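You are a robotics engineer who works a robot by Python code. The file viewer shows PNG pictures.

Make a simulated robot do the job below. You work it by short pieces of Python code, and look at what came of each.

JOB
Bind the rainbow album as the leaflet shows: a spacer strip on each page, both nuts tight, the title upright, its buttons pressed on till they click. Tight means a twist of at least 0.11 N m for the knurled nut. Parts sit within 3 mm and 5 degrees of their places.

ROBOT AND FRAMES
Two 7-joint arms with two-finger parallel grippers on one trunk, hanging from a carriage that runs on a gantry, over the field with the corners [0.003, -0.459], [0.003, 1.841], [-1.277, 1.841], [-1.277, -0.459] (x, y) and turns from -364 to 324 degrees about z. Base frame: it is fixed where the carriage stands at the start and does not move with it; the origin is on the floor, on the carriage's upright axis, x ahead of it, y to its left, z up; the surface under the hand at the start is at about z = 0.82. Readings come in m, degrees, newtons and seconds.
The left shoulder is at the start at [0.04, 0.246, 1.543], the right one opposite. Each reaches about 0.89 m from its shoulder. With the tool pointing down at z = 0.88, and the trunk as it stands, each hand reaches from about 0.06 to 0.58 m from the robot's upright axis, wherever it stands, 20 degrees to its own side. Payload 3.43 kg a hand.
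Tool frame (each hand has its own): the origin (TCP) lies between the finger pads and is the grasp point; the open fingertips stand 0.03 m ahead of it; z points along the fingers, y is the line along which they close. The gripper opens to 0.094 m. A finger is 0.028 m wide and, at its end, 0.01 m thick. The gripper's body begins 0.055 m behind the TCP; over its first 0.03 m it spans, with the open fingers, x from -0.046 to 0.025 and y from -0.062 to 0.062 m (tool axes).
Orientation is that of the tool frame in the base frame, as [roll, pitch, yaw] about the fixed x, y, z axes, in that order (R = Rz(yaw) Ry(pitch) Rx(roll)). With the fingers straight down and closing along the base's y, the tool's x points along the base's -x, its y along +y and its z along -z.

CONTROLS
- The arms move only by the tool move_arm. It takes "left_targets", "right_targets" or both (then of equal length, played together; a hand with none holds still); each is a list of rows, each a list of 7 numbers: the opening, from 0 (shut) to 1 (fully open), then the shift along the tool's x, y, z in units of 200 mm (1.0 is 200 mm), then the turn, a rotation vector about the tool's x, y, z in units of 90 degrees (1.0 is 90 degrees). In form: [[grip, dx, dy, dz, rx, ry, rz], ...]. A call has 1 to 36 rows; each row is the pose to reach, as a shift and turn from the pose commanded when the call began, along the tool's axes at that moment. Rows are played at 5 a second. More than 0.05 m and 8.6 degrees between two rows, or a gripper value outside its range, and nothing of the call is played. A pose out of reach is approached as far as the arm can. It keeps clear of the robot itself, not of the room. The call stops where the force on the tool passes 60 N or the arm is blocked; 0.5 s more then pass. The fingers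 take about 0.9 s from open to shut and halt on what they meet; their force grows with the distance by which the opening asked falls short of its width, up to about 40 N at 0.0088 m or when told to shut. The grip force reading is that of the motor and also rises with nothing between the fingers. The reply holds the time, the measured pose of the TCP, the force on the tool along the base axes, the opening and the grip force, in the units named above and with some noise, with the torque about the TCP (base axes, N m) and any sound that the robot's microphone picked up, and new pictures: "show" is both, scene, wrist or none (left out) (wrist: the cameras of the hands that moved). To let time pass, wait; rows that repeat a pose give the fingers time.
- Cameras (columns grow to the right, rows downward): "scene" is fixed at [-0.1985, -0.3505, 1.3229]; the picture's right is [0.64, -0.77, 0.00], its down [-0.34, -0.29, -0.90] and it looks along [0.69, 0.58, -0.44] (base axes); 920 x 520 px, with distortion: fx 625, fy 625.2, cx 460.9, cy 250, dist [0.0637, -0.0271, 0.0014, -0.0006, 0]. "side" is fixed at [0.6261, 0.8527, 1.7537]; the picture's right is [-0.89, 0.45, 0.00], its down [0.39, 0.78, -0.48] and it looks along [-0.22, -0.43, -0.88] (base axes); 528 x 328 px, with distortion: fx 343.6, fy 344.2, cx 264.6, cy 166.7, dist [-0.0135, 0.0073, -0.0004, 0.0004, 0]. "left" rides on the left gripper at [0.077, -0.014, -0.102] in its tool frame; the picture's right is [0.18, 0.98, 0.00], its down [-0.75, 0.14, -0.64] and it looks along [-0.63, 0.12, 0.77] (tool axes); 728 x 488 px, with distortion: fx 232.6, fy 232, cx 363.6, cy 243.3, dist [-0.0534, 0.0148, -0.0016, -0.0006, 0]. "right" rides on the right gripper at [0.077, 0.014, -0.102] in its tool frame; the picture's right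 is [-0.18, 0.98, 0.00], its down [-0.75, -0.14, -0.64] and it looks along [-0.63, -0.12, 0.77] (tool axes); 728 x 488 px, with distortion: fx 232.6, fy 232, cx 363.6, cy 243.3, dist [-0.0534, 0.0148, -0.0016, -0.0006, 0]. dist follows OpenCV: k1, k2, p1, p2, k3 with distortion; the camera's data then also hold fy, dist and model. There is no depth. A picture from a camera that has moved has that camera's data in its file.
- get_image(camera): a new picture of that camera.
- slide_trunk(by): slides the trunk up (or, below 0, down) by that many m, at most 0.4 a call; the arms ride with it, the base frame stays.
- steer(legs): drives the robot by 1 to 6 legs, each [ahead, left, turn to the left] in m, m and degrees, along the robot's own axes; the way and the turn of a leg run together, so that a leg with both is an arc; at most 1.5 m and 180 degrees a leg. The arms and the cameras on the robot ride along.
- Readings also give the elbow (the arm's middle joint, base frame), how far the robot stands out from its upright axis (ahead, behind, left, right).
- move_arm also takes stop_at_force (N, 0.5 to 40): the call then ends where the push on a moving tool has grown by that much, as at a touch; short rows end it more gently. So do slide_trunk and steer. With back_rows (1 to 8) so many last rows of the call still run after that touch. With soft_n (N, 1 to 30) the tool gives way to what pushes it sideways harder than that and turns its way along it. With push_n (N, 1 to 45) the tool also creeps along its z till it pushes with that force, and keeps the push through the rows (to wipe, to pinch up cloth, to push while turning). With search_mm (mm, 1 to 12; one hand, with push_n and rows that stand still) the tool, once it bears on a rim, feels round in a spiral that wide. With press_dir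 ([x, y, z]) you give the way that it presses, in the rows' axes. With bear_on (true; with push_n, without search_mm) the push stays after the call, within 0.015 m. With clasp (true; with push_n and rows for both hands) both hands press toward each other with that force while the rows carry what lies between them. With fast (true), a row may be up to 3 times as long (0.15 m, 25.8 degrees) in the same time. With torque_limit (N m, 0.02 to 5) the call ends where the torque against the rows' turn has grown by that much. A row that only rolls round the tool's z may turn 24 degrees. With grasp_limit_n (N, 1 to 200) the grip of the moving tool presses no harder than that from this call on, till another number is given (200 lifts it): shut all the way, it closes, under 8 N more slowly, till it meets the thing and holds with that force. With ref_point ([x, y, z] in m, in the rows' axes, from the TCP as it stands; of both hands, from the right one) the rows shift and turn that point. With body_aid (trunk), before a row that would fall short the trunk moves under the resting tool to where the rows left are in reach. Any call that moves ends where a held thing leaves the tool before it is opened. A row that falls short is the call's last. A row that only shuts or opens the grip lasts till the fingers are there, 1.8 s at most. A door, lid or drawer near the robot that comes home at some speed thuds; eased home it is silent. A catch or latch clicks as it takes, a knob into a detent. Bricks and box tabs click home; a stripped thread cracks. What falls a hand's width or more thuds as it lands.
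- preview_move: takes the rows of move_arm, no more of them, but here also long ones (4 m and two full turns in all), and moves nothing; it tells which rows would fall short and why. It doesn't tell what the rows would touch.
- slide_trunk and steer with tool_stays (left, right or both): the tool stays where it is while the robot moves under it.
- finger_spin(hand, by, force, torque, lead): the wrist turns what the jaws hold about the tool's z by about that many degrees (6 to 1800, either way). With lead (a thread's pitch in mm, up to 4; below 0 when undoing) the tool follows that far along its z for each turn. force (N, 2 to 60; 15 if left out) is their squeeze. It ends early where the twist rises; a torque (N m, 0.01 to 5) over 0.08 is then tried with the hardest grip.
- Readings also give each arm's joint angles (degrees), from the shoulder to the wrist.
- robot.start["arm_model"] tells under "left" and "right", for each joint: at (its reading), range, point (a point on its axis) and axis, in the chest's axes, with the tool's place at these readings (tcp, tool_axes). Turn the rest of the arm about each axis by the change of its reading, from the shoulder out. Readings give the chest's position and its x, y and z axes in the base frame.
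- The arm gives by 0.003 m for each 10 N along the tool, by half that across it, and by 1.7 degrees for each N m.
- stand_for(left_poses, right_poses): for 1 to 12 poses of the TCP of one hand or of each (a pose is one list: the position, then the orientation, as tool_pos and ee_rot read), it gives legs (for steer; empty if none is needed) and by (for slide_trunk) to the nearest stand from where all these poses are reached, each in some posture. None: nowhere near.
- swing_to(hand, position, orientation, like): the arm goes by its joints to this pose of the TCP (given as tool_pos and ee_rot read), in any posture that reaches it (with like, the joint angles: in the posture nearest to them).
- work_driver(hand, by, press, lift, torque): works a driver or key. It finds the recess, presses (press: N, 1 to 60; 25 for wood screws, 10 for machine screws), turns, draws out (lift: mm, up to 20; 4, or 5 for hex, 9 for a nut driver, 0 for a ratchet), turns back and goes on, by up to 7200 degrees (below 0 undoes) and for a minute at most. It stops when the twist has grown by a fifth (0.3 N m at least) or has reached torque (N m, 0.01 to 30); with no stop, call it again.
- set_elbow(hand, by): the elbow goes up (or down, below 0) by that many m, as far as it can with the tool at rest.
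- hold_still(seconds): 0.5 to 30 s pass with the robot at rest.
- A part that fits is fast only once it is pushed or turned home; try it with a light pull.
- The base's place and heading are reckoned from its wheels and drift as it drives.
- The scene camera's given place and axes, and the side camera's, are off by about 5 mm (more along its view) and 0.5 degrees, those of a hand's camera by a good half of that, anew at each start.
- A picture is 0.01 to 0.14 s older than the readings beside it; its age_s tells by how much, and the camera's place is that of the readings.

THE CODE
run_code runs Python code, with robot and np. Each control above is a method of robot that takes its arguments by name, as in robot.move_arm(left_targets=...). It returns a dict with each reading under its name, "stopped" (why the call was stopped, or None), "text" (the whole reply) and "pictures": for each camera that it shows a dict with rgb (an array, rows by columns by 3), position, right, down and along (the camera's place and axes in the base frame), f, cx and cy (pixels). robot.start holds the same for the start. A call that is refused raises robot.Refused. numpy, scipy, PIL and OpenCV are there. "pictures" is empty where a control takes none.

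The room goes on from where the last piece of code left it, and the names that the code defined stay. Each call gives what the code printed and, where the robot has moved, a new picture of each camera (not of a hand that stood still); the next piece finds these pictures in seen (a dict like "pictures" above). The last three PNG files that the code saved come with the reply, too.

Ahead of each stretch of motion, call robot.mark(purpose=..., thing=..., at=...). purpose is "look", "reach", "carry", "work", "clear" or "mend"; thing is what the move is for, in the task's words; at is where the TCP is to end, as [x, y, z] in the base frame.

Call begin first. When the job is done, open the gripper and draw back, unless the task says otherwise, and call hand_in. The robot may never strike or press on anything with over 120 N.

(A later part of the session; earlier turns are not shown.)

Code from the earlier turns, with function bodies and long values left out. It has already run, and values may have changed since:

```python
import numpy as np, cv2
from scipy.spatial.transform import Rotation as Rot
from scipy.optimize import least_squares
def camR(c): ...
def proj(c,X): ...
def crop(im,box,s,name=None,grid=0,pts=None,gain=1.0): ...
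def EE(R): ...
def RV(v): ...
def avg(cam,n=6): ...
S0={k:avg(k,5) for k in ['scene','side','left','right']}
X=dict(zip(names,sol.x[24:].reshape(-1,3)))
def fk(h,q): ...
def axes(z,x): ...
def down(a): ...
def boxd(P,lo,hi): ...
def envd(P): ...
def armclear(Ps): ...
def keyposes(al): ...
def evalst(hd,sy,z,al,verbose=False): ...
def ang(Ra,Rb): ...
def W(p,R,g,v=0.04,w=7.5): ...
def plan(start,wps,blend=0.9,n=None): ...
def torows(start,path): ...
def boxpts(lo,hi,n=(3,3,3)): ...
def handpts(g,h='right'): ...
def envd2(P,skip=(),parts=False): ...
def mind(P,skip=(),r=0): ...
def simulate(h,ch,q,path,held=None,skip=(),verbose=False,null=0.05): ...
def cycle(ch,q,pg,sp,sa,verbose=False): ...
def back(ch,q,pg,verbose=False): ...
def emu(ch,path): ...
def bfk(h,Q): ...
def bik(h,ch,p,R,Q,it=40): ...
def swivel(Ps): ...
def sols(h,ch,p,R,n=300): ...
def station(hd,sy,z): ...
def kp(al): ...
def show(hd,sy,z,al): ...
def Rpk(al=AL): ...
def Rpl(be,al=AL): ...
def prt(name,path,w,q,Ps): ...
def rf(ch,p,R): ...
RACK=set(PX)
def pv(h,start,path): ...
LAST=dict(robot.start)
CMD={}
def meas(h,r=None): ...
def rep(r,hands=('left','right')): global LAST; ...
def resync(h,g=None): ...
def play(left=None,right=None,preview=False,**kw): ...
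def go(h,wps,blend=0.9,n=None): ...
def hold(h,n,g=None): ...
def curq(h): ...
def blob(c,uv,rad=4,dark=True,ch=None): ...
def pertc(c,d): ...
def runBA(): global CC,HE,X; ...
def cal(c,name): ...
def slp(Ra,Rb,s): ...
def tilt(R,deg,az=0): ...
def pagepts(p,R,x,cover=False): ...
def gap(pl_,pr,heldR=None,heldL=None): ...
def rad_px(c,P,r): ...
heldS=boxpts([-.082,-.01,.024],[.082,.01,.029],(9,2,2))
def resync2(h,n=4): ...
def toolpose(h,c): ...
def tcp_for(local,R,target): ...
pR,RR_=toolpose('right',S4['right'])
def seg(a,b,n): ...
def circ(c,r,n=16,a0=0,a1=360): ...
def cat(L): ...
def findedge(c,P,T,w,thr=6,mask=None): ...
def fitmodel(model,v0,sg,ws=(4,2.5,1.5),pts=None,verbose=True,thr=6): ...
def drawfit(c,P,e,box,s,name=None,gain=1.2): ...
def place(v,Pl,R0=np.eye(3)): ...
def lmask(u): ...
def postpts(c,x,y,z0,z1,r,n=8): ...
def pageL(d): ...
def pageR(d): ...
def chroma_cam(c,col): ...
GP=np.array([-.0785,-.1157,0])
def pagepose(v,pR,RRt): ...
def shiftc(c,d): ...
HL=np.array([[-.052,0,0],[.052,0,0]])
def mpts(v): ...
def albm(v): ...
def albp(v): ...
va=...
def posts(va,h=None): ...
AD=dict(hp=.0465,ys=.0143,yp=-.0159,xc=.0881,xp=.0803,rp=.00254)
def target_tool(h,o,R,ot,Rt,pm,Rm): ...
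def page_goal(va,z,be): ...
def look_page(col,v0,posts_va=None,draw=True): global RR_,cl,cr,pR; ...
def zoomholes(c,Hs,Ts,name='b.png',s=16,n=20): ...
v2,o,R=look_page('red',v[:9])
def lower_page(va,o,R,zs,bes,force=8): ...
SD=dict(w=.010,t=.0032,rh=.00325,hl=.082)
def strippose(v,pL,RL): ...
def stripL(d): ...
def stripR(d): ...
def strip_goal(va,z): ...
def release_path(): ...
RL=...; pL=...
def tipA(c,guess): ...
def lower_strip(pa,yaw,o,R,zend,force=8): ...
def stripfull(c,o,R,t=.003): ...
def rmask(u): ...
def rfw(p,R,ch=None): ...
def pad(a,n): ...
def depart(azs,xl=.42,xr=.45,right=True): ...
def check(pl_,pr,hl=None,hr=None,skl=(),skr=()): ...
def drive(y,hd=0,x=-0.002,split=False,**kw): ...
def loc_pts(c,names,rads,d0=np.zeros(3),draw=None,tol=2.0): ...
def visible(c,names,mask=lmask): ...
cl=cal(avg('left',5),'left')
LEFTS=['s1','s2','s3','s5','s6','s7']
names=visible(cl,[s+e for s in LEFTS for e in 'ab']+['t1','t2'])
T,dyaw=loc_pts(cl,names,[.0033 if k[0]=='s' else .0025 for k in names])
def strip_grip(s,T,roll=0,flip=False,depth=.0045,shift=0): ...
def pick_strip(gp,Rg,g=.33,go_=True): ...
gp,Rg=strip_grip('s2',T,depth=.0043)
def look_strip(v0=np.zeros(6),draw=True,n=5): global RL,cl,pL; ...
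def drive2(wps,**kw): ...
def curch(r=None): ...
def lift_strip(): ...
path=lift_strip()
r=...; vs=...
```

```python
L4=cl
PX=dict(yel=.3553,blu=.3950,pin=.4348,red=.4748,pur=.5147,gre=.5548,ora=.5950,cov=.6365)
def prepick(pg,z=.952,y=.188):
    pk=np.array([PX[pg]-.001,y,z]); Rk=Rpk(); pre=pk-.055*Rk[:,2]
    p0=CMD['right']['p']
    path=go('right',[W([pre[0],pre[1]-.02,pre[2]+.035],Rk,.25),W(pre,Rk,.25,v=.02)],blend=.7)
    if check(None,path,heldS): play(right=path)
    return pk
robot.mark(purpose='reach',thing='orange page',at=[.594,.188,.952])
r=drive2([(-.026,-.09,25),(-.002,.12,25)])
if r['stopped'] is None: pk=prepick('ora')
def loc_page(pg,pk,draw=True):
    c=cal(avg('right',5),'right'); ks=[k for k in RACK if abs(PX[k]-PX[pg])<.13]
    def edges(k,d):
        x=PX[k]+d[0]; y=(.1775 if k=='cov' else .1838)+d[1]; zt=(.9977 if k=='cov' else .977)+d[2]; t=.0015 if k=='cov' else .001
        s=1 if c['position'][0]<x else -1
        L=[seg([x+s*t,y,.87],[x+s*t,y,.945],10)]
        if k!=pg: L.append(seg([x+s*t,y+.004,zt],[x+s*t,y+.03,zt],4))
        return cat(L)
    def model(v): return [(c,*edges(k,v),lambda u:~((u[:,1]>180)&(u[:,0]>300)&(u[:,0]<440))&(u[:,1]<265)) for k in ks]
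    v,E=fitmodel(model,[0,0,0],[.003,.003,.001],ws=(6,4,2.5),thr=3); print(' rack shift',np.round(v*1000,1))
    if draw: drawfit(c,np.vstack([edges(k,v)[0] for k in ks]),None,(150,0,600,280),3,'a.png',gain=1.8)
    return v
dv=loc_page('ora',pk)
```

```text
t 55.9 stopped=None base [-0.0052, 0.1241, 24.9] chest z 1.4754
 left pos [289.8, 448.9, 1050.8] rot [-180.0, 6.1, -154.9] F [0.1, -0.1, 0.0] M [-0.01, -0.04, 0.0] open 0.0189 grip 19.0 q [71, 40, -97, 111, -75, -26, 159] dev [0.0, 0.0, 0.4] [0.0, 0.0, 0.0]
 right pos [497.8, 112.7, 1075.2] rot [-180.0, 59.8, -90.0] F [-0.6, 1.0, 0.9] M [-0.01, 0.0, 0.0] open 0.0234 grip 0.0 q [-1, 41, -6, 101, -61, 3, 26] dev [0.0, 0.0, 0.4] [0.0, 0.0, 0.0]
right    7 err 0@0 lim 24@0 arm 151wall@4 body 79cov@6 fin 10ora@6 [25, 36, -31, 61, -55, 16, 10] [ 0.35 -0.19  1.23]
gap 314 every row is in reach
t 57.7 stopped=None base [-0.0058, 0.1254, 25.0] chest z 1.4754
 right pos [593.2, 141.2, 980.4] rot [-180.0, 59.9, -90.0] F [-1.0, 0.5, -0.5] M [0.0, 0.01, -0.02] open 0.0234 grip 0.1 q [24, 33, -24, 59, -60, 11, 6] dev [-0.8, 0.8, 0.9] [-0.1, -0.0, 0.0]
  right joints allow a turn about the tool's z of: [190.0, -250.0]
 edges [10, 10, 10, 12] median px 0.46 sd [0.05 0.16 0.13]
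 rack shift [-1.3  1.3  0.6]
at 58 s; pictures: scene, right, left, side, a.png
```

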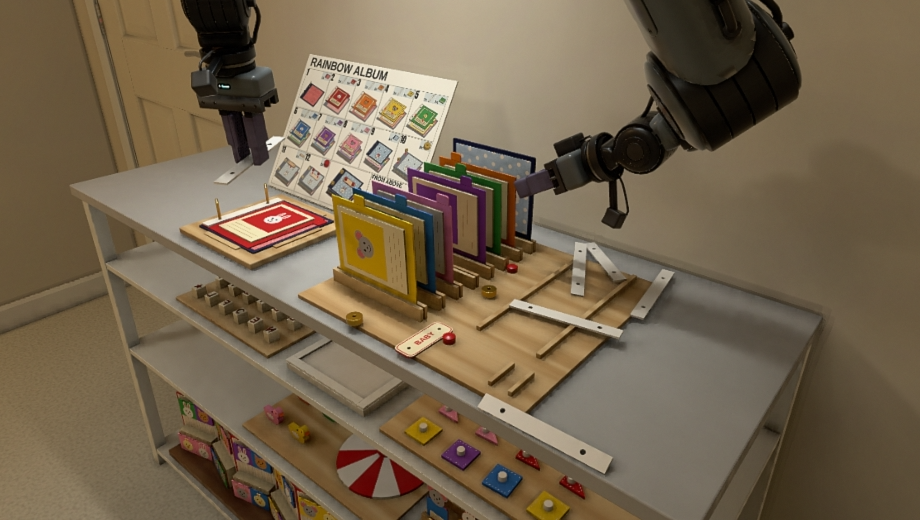

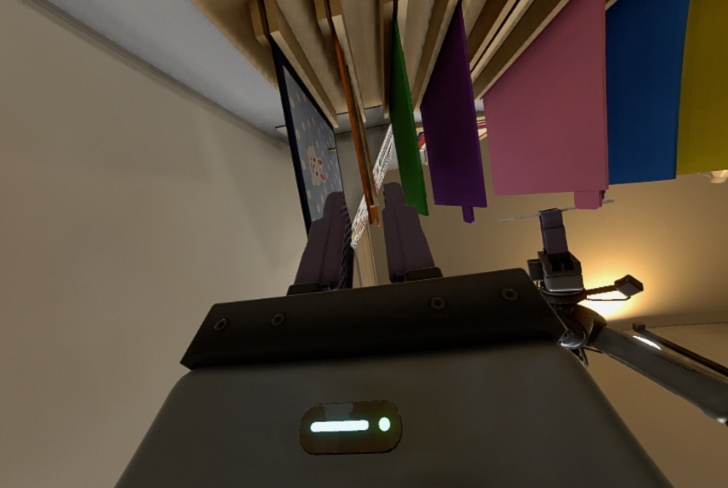

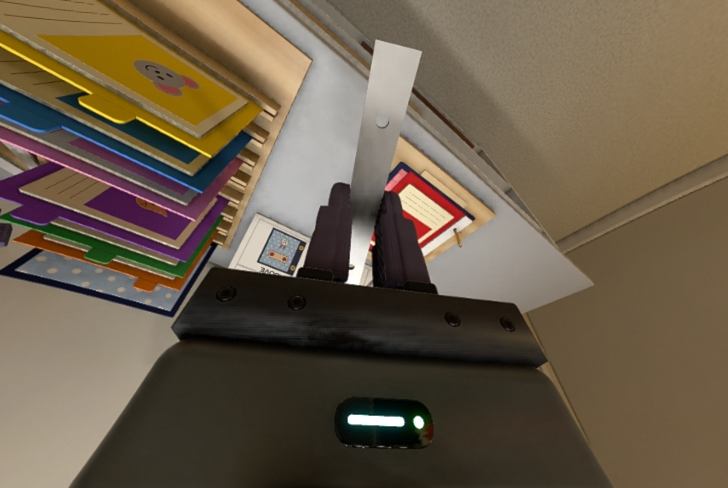

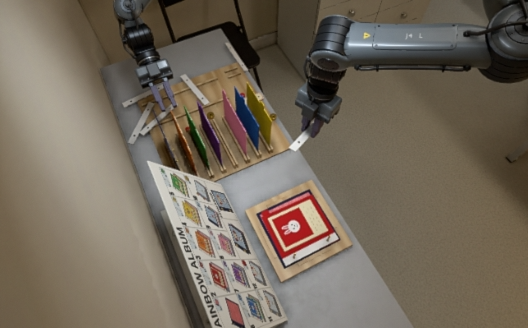

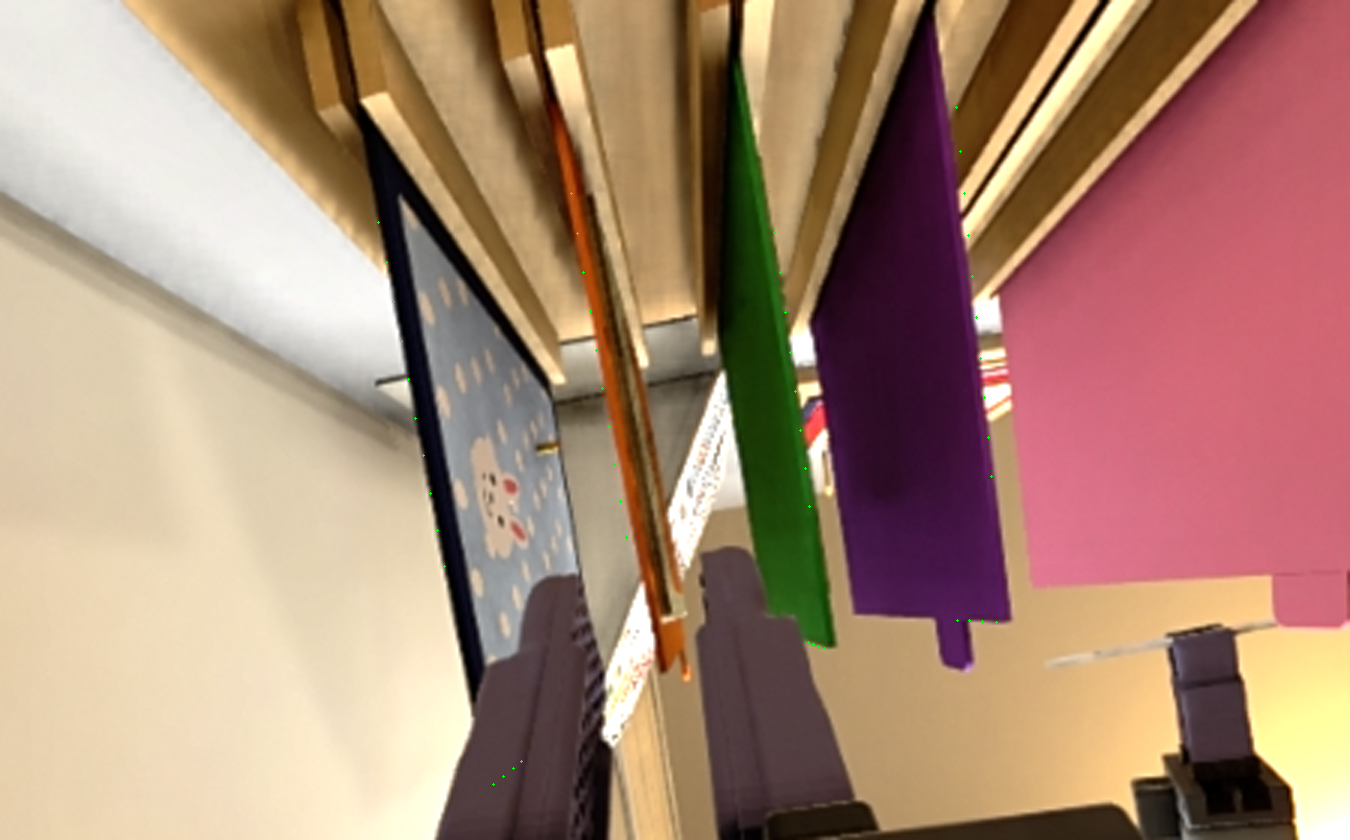

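```python
def grip_page(pg,pk):
    Rk=RV([0,0,1.5])@Rpk()
    r=play(right=go('right',[W(pk,Rk,.25,v=.025)],blend=.6)+[(pk,Rk,0)])
    return r
def lift_page(pg,dz=.195,carry=(.33,-.06,1.07)):
    pk,Rk=CMD['right']['p'],CMD['right']['R']; held=pagepts(pk,Rpk(),pk[0]+.0015,pg=='cov'); RACK.discard(pg)
    pe,Re=rfw(carry,RV([0,-2.5,0])@Rpl(5))
    wps=[W(pk+[0,0,.045],Rk,0,v=.022),W(pk+[0,-.02,dz],Rk,0),W(np.r_[.5*(pk[:2]+pe[:2]),1.135],slp(Rk,Re,.55),0),W(pe,Re,0)]
    return go('right',wps),held
pk=np.array([.593,.1885,.952])
r=grip_page('ora',pk)
pr,held=lift_page('ora')
if .004<r['right_opening']<.008 and np.abs(r['right_ft_force']).max()<10 and check(None,pr,heldS,held,skr=('slots','tray','table')):
    robot.mark(purpose='carry',thing='orange page and spacer strip to the album',at=[.325,.57,.87])
    r=play(right=pr)
```

```text
t 59.4 stopped=None base [-0.0057, 0.1254, 25.0] chest z 1.4753
 right pos [592.6, 190.6, 953.3] rot [-179.2, 60.0, -87.4] F [2.9, -0.1, -1.9] M [-0.03, -0.23, 0.31] open 0.0071 grip 40.0 q [31, 26, -30, 47, -58, 13, 0] dev [-0.4, 2.1, 1.3] [0.0, -0.4, 0.4]
  right joints allow a turn about the tool's z of: [260.0, -260.0]
right    22 err 0@0 lim 22@4 arm 115cov@0 body 29cov@0 fin 20gre@0 held 25gre@5 [-39, 7, -16, 114, -14, 14, 76] [-0.02 -0.19  1.2 ]
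gap 65 every row is in reach
t 65.9 stopped=None base [-0.0058, 0.1254, 25.0] chest z 1.4755
 right pos [321.8, 209.2, 1071.5] rot [90.2, 5.7, 144.6] F [0.6, -0.4, -0.3] M [0.0, 0.02, 0.0] open 0.0059 grip 39.8 q [-40, 5, -14, 114, -16, 14, 75] dev [-0.6, 0.5, 1.5] [0.0, -0.2, -0.3]
  right joints allow a turn about the tool's z of: [100.0, -270.0]
at 66 s; pictures: scene, right, side
```

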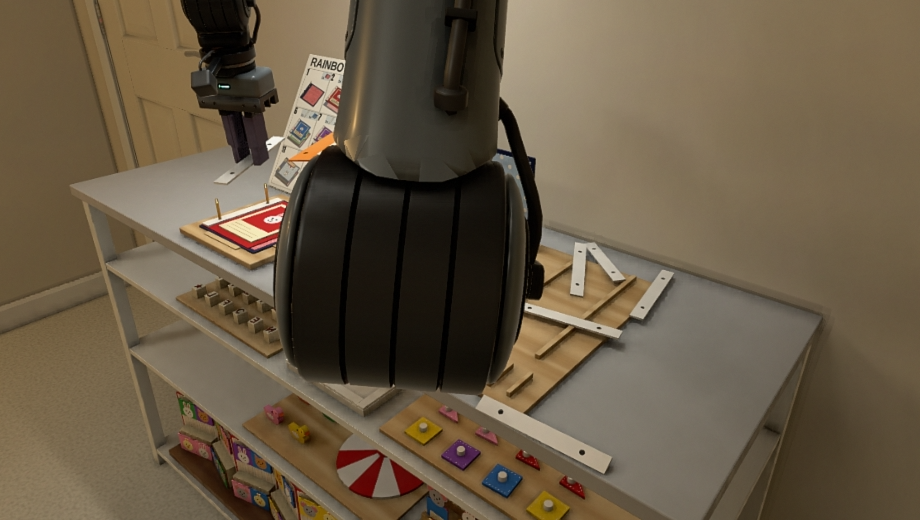

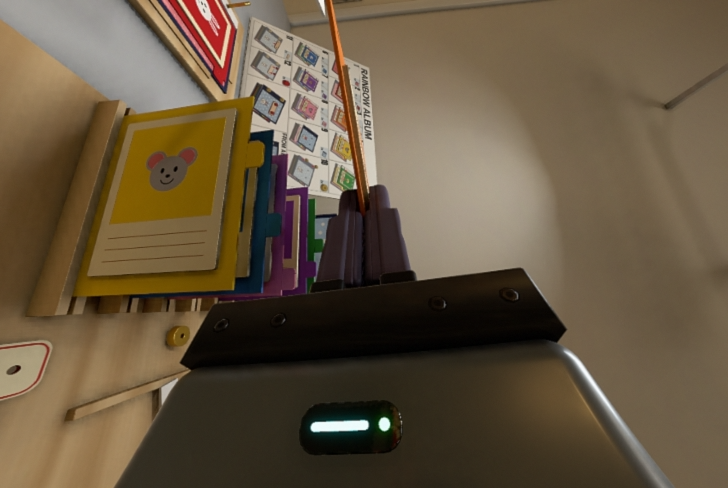

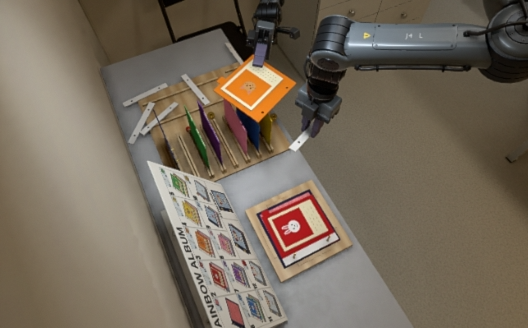

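```python
VP=v2.copy()   # the page's usual seat in the grip
def approach_album(vp,cover=False):
    Rt=RV([0,0,-.2])@RV([-7,0,0]); ot=np.array([.4057,.6829-.028,.8823+.013])
    # tool pose that puts the page frame there
    Rtool=Rot.from_rotvec(-vp[3:6]).as_matrix()@Rt@Rpl(0); pt=ot-vp[:3]+Rt@GP+Rt[:,2]*.0008
    pr=go('right',[W(pt+[0,0,.06],Rtool,0),W(pt,Rtool,0,v=.025)],blend=.7)
    pl_=go('left',[W([.409,.742,.951],down(179.8),0,v=.02)],blend=.7)
    if check(pl_,pr,heldS,held): return play(left=pl_,right=pr)
r=drive2([(-.002,.58,0)])
if r['stopped'] is None: r=approach_album(VP)
v,o,R=look_page('ora',VP)
crop(cl['rgb'],(250,0,380,250),6,'b.png',grid=10,pts=proj(cl,posts(va)))
```

```text
t 69.0 stopped=None base [-0.008, 0.5819, 0.5] chest z 1.4757
 left pos [396.1, 756.1, 1051.1] rot [-179.9, 6.1, -179.2] F [0.3, 0.2, 0.0] M [0.04, 0.03, 0.01] open 0.0189 grip 18.8 q [71, 40, -97, 111, -75, -26, 159] dev [0.0, 0.0, 0.4] [0.0, 0.0, 0.0]
 right pos [325.3, 525.6, 1069.7] rot [90.2, 5.7, 120.3] F [-0.7, 0.2, -0.8] M [-0.03, 0.0, 0.0] open 0.0059 grip 40.0 q [-40, 5, -14, 114, -16, 14, 75] dev [0.0, 0.0, 0.4] [0.0, 0.0, 0.0]
left     7 err 0@0 lim 11@0 arm 194leaf@6 body 149leaf@6 fin 86album@6 held 78leaf@6 [65, 31, -102, 90, -64, -22, 146] [0.3  0.98 1.34]
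right    7 err 0@0 lim 28@0 arm 89table@6 body 29board@6 fin 54album@6 held 54album@6 [-24, 5, -21, 77, -10, 35, 73] [-0.08  0.32  1.16]
gap 65 every row is in reach
t 70.8 stopped=None base [-0.0079, 0.5823, 0.5] chest z 1.4763
 left pos [409.3, 741.8, 951.2] rot [-179.9, 0.1, 179.8] F [0.4, 0.5, 0.6] M [-0.02, 0.01, 0.03] open 0.0189 grip 18.8 q [63, 31, -100, 90, -65, -23, 145] dev [0.3, -0.2, 0.2] [-0.1, -0.1, -0.0]
 right pos [322.9, 541.2, 911.8] rot [90.8, 6.8, 120.4] F [0.4, -0.4, 0.0] M [-0.01, 0.05, -0.04] open 0.0059 grip 39.9 q [-25, 3, -17, 77, -16, 35, 69] dev [0.7, -0.1, 1.6] [0.1, -0.1, -0.1]
  left joints allow a turn about the tool's z of: [340.0, -30.0]
  right joints allow a turn about the tool's z of: [100.0, -300.0]
 edges [129, 32] median px 0.08 sd [0.06 0.11 0.19 0.79 1.26 0.54 0.91 0.92 0.27]
 grip [ 3.2 -1.7 -0.2] [-0.05  2.83  0.39] [ 0.7 -0.2 -1.3] holes [[348.56, 655.2, 898.53], [452.55, 656.83, 898.16]] rpy [-6.36  0.2   0.9 ]
at 71 s; pictures: scene, right, left, side, a.png, b.png
```

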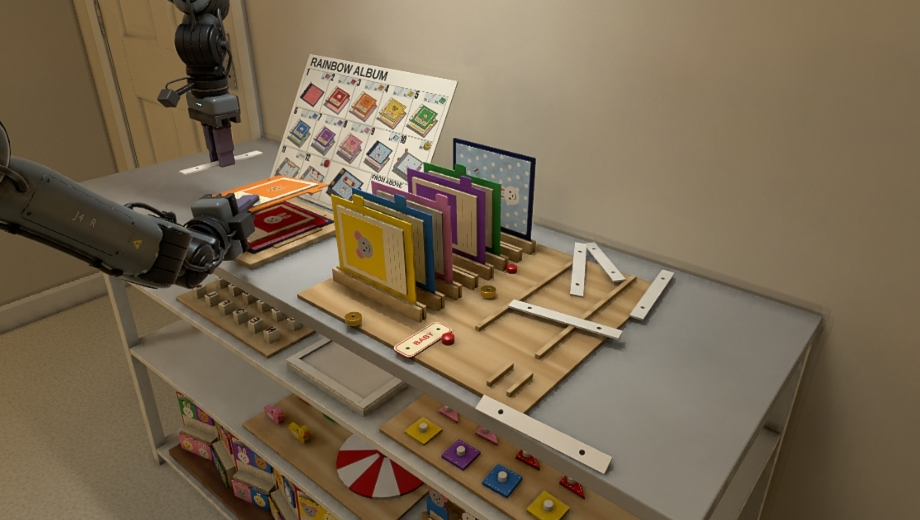

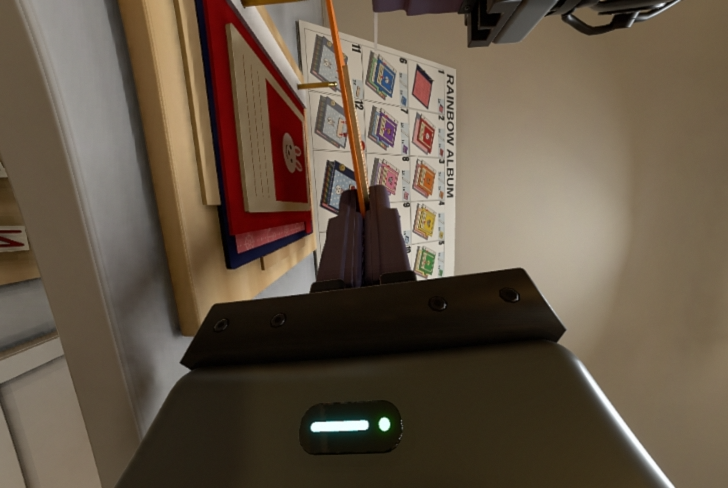

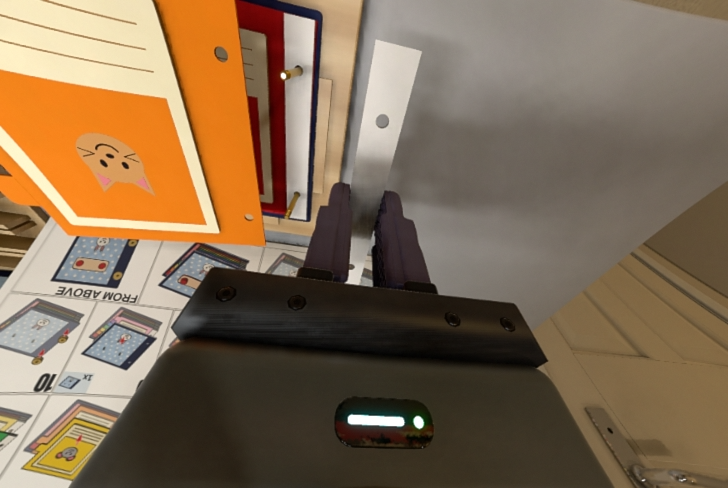

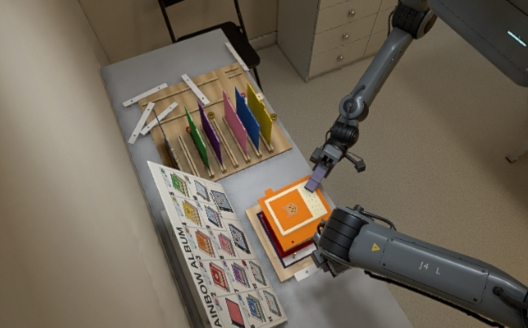

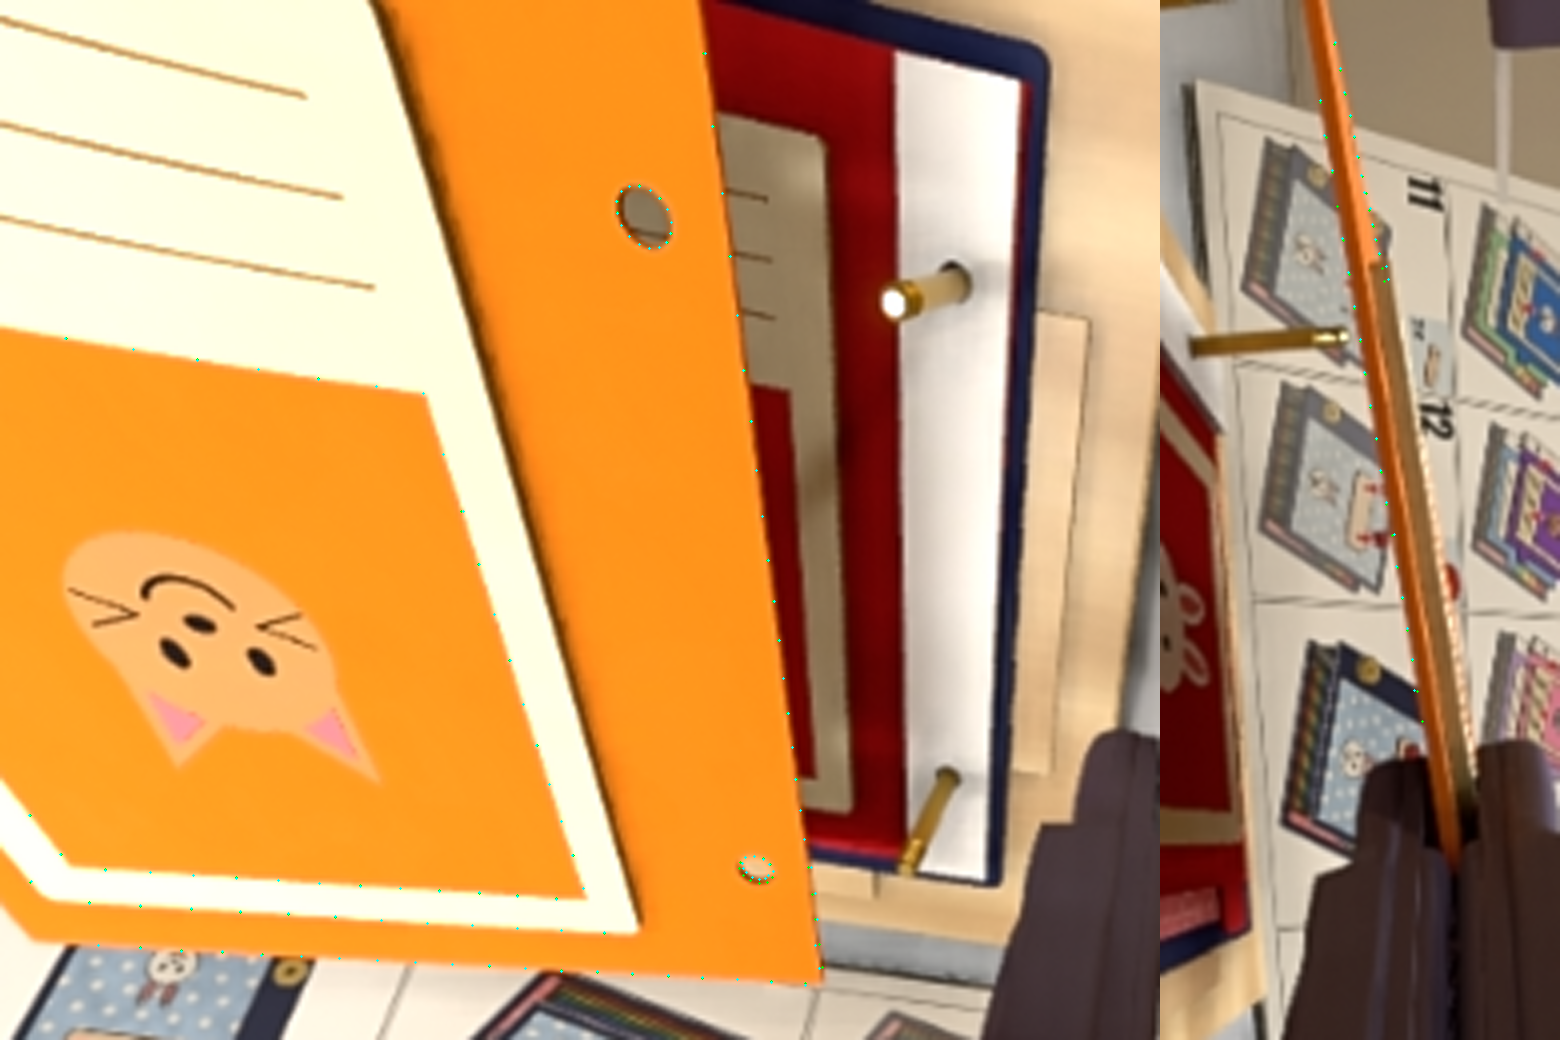

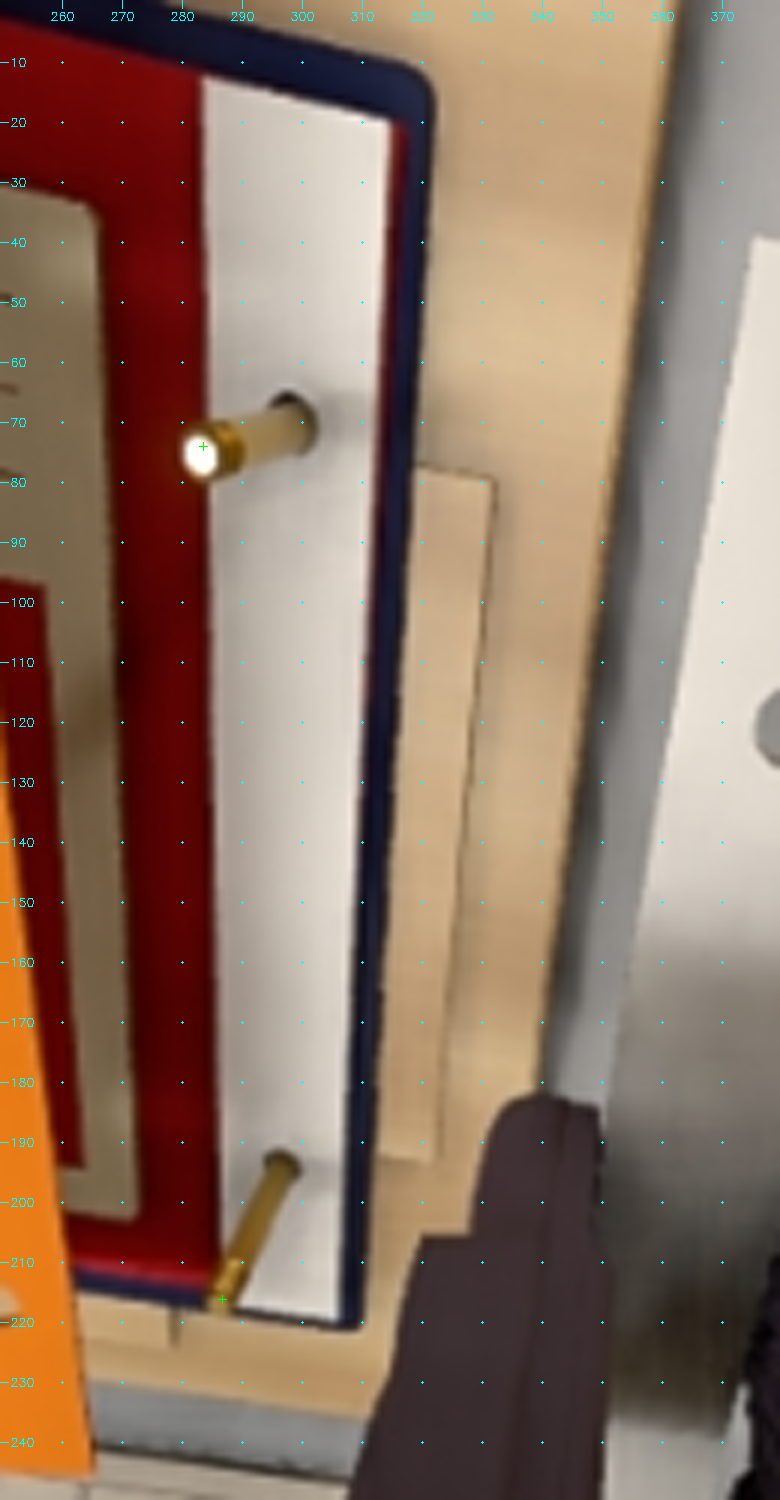

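```python
sn=avg('scene',6)
def shiftof(a,b,box):
    x0,y0,x1,y1=box; A=a[y0:y1,x0:x1].astype(np.float32).mean(2); B=b[y0:y1,x0:x1].astype(np.float32).mean(2)
    M=np.eye(2,3,dtype=np.float32)
    try: cc,M=cv2.findTransformECC(A,B,M,cv2.MOTION_TRANSLATION,(3,100,1e-6),None,1); return np.round(M[:,2],2),round(cc,3)
    except Exception as e: return None
BOX={'title':(392,320,460,360),'nut1':(340,306,370,330),'s1':(470,390,620,478),'s7':(625,262,680,325),'tablecorner':(795,295,835,335),'shelf':(400,410,520,500),'leaflet':(380,70,460,130),'slots':(400,295,450,322),'nut2':(478,280,500,302),'traycorner':(295,285,320,305),'but2':(503,260,520,275),'smallrails':(484,360,540,392),'board':(235,252,270,272)}
for k,b in BOX.items(): print(k,shiftof(S0['scene']['rgb'],sn['rgb'],b))
def tip_blob(c,u,rad):
    b=blob(c,u,rad,dark=False,ch=2); return b
def look_album(v0,stack):
    c=cl; sg=[.004,.004,.0008,.01]
    def albm(v):
        x,y,z,yaw=v; R=RV([0,0,np.degrees(yaw)]); o=np.array([x,y,z]); f=lambda L:(L[0]@R.T+o,L[1]@R.T); d=AD
        A=o+R@[-.052,0,0]; B=o+R@[.052,0,0]
        L=[f(seg([-.075,d['ys'],-.001],[.082,d['ys'],-.001],24)),f(seg([-d['xc'],.010,0],[-d['xc'],-.012,0],8))]
        if stack<.02: L.append(postpts(c,B[0],B[1],z+stack+.006,z+.034,d['rp']))
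        return [(c,*cat(L),lmask)]
    v,E=fitmodel(albm,v0[:4],sg,ws=(6,3,2,1.5),verbose=False)
    uA=proj(c,posts(np.r_[v,AD['hp']])[0])[0]; b=tip_blob(c,uA,3.2); print(' tip A predicted',np.round(uA,1),'found',b)
    v,E=fitmodel(albm,np.r_[v[:2],.8358,v[3]],sg,ws=(2,1.5),pts=lambda v:[(c,posts(np.r_[v,AD['hp']])[:1],b[None],.08)])
    v=np.r_[v,AD['hp']]; print(' posts',np.round(posts(v)*1000,2).tolist(),'yaw %.2f'%np.degrees(v[3]))
    drawfit(c,np.vstack([albm(v[:4])[0][1],posts(v)]),E[0],(250,0,350,240),6,'b.png')
    return v
va=look_album(va,.0052)
```

```text
title (array([-1.35,  0.46], dtype=float32), 0.951)
nut1 (array([-1.27,  0.31], dtype=float32), 0.969)
s1 (array([-1.41,  0.87], dtype=float32), 0.874)
s7 (array([-0.36,  0.67], dtype=float32), 0.976)
tablecorner (array([-0.2,  0.2], dtype=float32), 0.948)
shelf (array([-0.12,  0.06], dtype=float32), 0.913)
leaflet (array([ 0.04, -0.  ], dtype=float32), 0.953)
slots (array([-1.16,  0.41], dtype=float32), 0.927)
nut2 (array([-0.79,  0.49], dtype=float32), 0.85)
traycorner (array([-0.72,  0.14], dtype=float32), 0.968)
but2 (array([-0.61,  0.38], dtype=float32), 0.924)
smallrails (array([-1.76,  0.87], dtype=float32), 0.966)
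board (array([ 0.55, -0.08], dtype=float32), 0.641)
 tip A predicted [283.   75.3] found [282.9429  75.4617]
 edges [43] median px 0.14 sd [0.04 0.06 0.3  0.91]
 posts [[354.57, 682.78, 882.18], [458.56, 682.17, 882.18]] yaw -0.34
at 71 s; pictures: b.png
```

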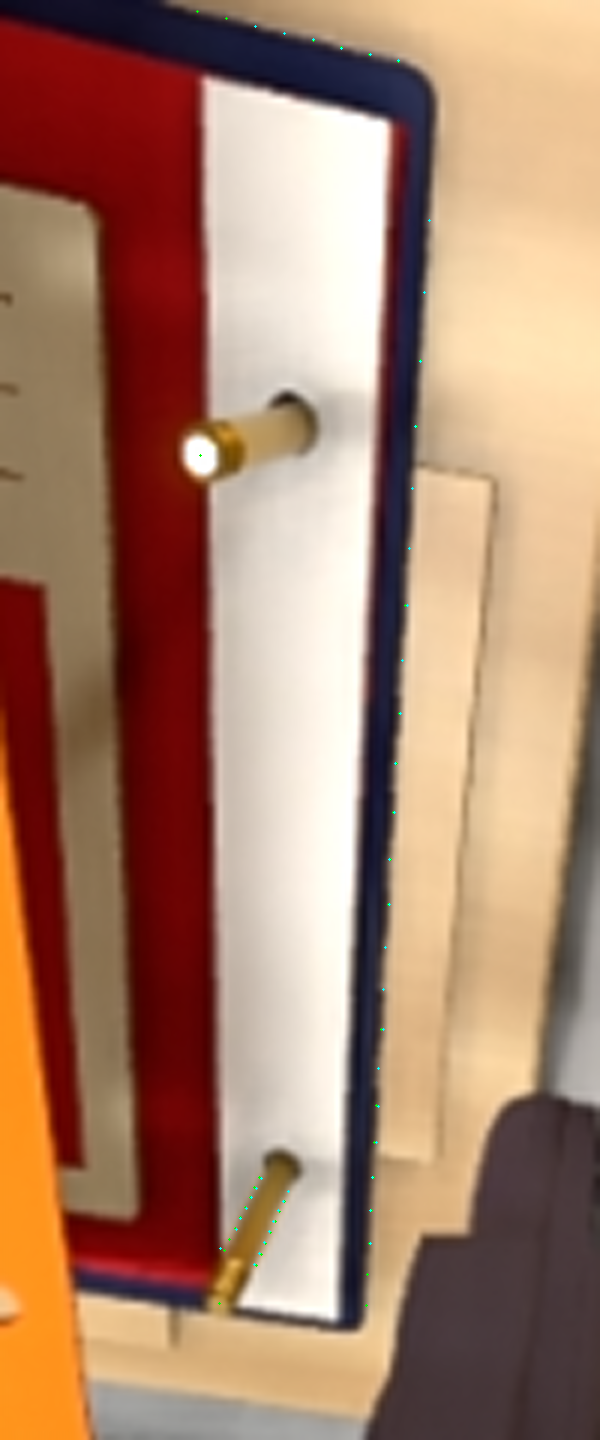

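```python
def page_over(va,o,R,gapz=.0055):
    tipz=va[2]+va[4]
    p1,R1=target_tool('right',o,R,*page_goal(va,tipz+gapz,7),pR,RR_)
    return play(right=go('right',[W(p1+[0,-.008,.004],R1,0,v=.015),W(p1,R1,0,v=.008)],blend=.6))
def recheck(col,v,va,uA):
    """page fit again; the posts are re-expressed for this picture's camera reading (the left hand has not moved)"""
    c_old=cl; v,o,R=look_page(col,v); Ps=posts(va)
    Pn=((Ps-c_old['position'])@camR(c_old).T)@camR(cl)+cl['position']; d=Pn[1]-Pn[0]
    vb=np.r_[Pn.mean(0)-[0,0,va[4]],np.arctan2(d[1],d[0]),va[4]]
    Hs=HL@R.T+o; print(' holes - posts',np.round((Hs-Pn)*1000,2).tolist()); zoomholes(cl,Hs,Pn)
    return v,o,R,vb,np.abs((Hs-Pn)[:,:2]).max()
robot.mark(purpose='carry',thing='orange page onto the posts',at=[.323,.572,.872])
r=page_over(va,o,R)
v,o,R,va,err=recheck('ora',v,va,None)
```

```text
t 71.8 stopped=None base [-0.0079, 0.5823, 0.5] chest z 1.4763
 right pos [325.0, 569.5, 900.5] rot [91.2, 7.3, 119.6] F [-0.4, -0.8, -0.9] M [0.01, 0.03, 0.01] open 0.0059 grip 39.4 q [-23, -1, -18, 72, -14, 36, 66] dev [-0.7, -0.2, 0.0] [0.1, 0.2, 0.3]
  right joints allow a turn about the tool's z of: [70.0, -310.0]
 edges [142, 29] median px 0.09 sd [0.04 0.07 0.17 1.02 1.26 0.51 1.01 1.23 0.31]
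 grip [ 2.  -1.3  1.2] [-0.14  2.88  0.3 ] [-58.   42.8  -1.4] holes [[353.17, 683.21, 886.59], [457.17, 683.08, 886.09]] rpy [-6.99  0.28 -0.07]
 holes - posts [[-1.57, 0.16, 4.11], [-1.57, 0.62, 3.58]]
at 72 s; pictures: scene, right, side, a.png, b.png
```

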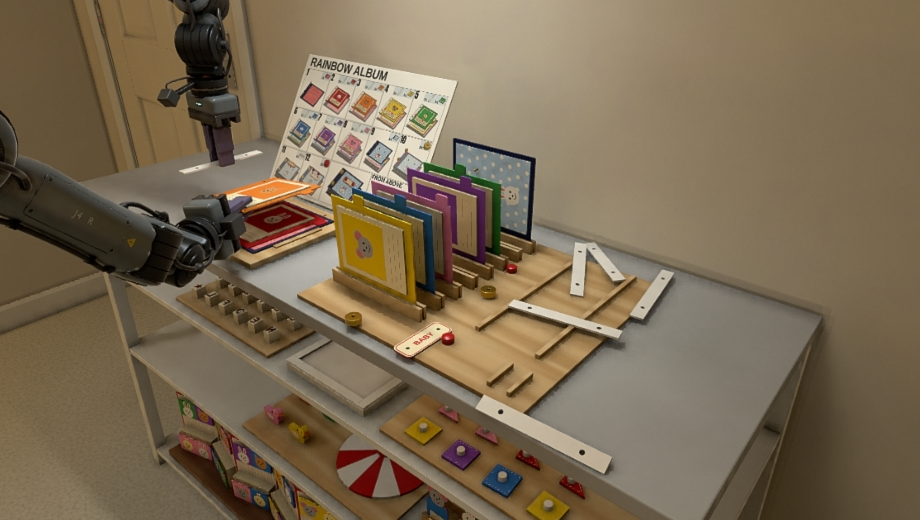

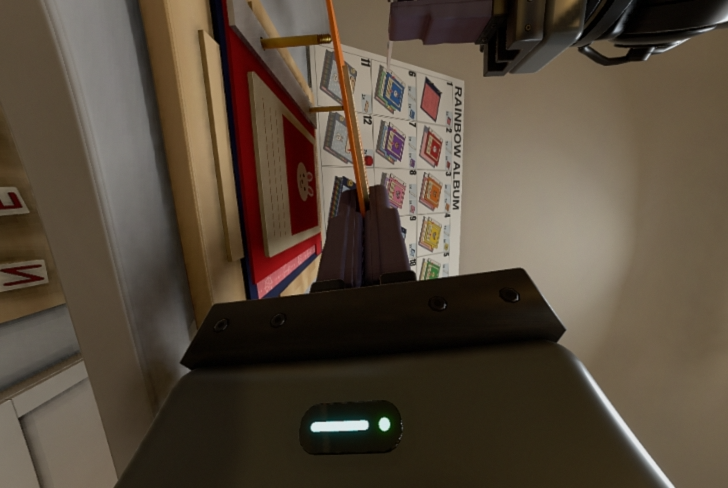

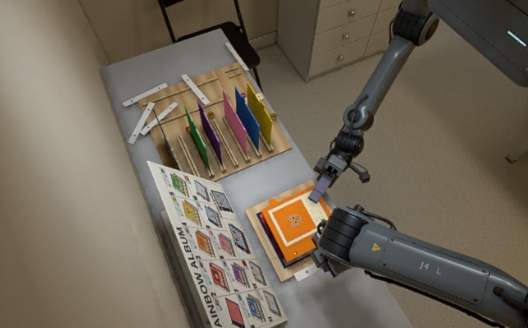

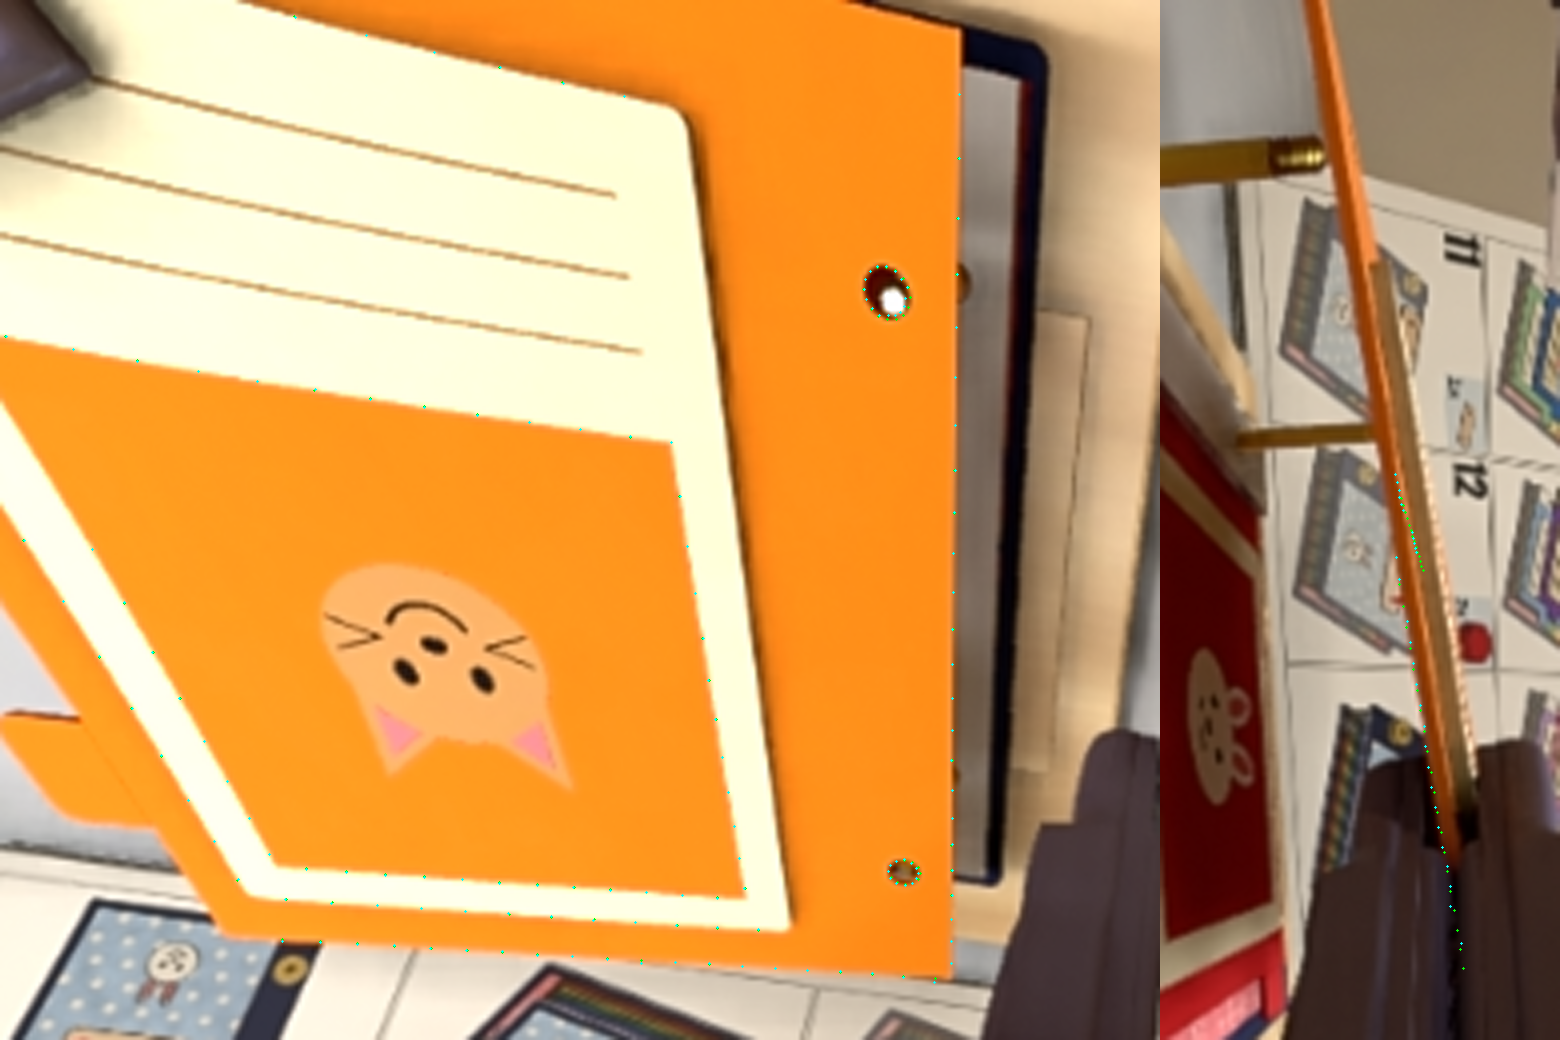

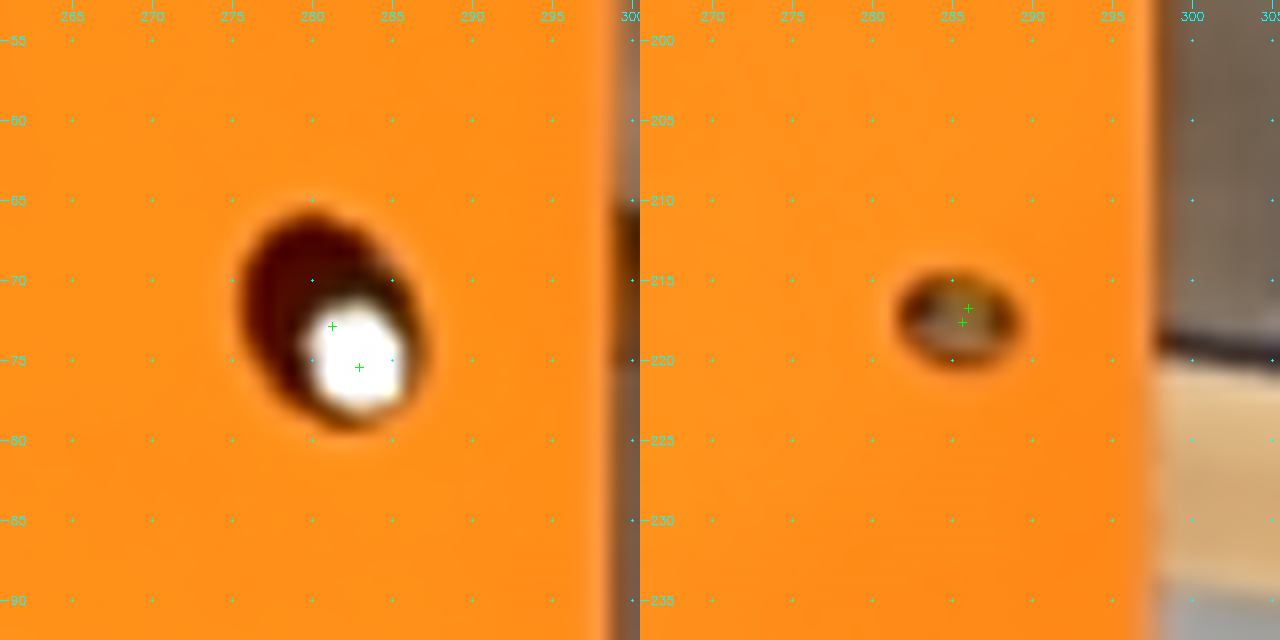

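```python
fit2=r'''
def fitmodel(model,v0,sg,ws=(4,2.5,1.5),pts=None,verbose=True,thr=6):
    v=np.array(v0,float); v0=v.copy(); sg=np.array(sg,float)
    rob=lambda r:np.sign(r)*1.5*np.sqrt(np.log1p((r/1.5)**2))
    for w in ws:
        E=[findedge(c,P,T,w,thr,mask=m) for c,P,T,m in model(v)]; s=max(.25,w*.12)
        def raw(vv): return np.concatenate([(((proj(c,P)-e)*n).sum(1))[ok] for (c,P,T,m),(e,n,ok) in zip(model(vv),E)])
        def res(z):
            vv=v0+z*sg; r=[z,rob(raw(vv)/s)]
            if pts:
                for c,P,uv,s_ in pts(vv): r.append(((proj(c,P)-uv)/s_).ravel())
            return np.concatenate(r)
        sol=least_squares(res,(v-v0)/sg); v=v0+sol.x*sg
    if verbose: print(' edges',[int(e[2].sum()) for e in E],'of',[len(e[2]) for e in E],'median px %.2f'%np.median(np.abs(raw(v))))
    return v,E
'''
open('fit2.py','w').write(fit2); exec(fit2)
v[6:9]=[.0005,0,-.0013]; VP=np.r_[.0033,-.0013,.0002,np.radians([-.3,2.75,-.1]),.0005,0,-.0013]
def lower_page(va,o,R,n,force=8,bias=(0,0)):
    tipz=va[2]+va[4]; st=va[2]+n*.0052; zf=max(.844,st+.006); be=np.degrees(np.arcsin((max(.868,st+.0235)-zf-.001)/.116)); be=max(be,7)
    va=va+np.r_[bias,0,0,0]
    zs=[tipz+.004,tipz-.008,zf] if zf<tipz-.010 else [tipz+.004,zf]; bes=[7,7,be] if len(zs)==3 else [7,be]
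    wps=[W(*target_tool('right',o,R,*page_goal(va,z,b),pR,RR_),0,v=vv,w=1.5) for z,b,vv in zip(zs,bes,[.0012,.004,.006])]
    path=go('right',wps,blend=.3); print(len(path),wps[-1]['p'],be)
    return play(right=path,stop_at_force=force)
r=lower_page(va,o,R,1)
```

```text
9 [0.3267 0.5704 0.8666] 9.830142497800086
t 73.8 stopped=stopped in row 7 (right hand): the force on the tool changed by as much as was asked; the commanded pose now lies on the row's line, as far along as the tool got base [-0.0079, 0.5823, 0.5] chest z 1.4762
 right pos [328.1, 569.2, 887.4] rot [89.8, 7.0, 119.1] F [-0.3, 0.4, 1.7] M [0.02, 0.04, 0.02] open 0.0059 grip 40.3 q [-20, -1, -19, 66, -15, 40, 66] dev [1.4, -1.2, 20.8] [3.9, -0.6, 0.3]
  right joints allow a turn about the tool's z of: [80.0, -320.0]
  stopped in row 7 (right hand): the force on the tool changed by as much as was asked; the commanded pose now lies on the row's line, as far along as the tool got
at 74 s; pictures: scene, right, side
```

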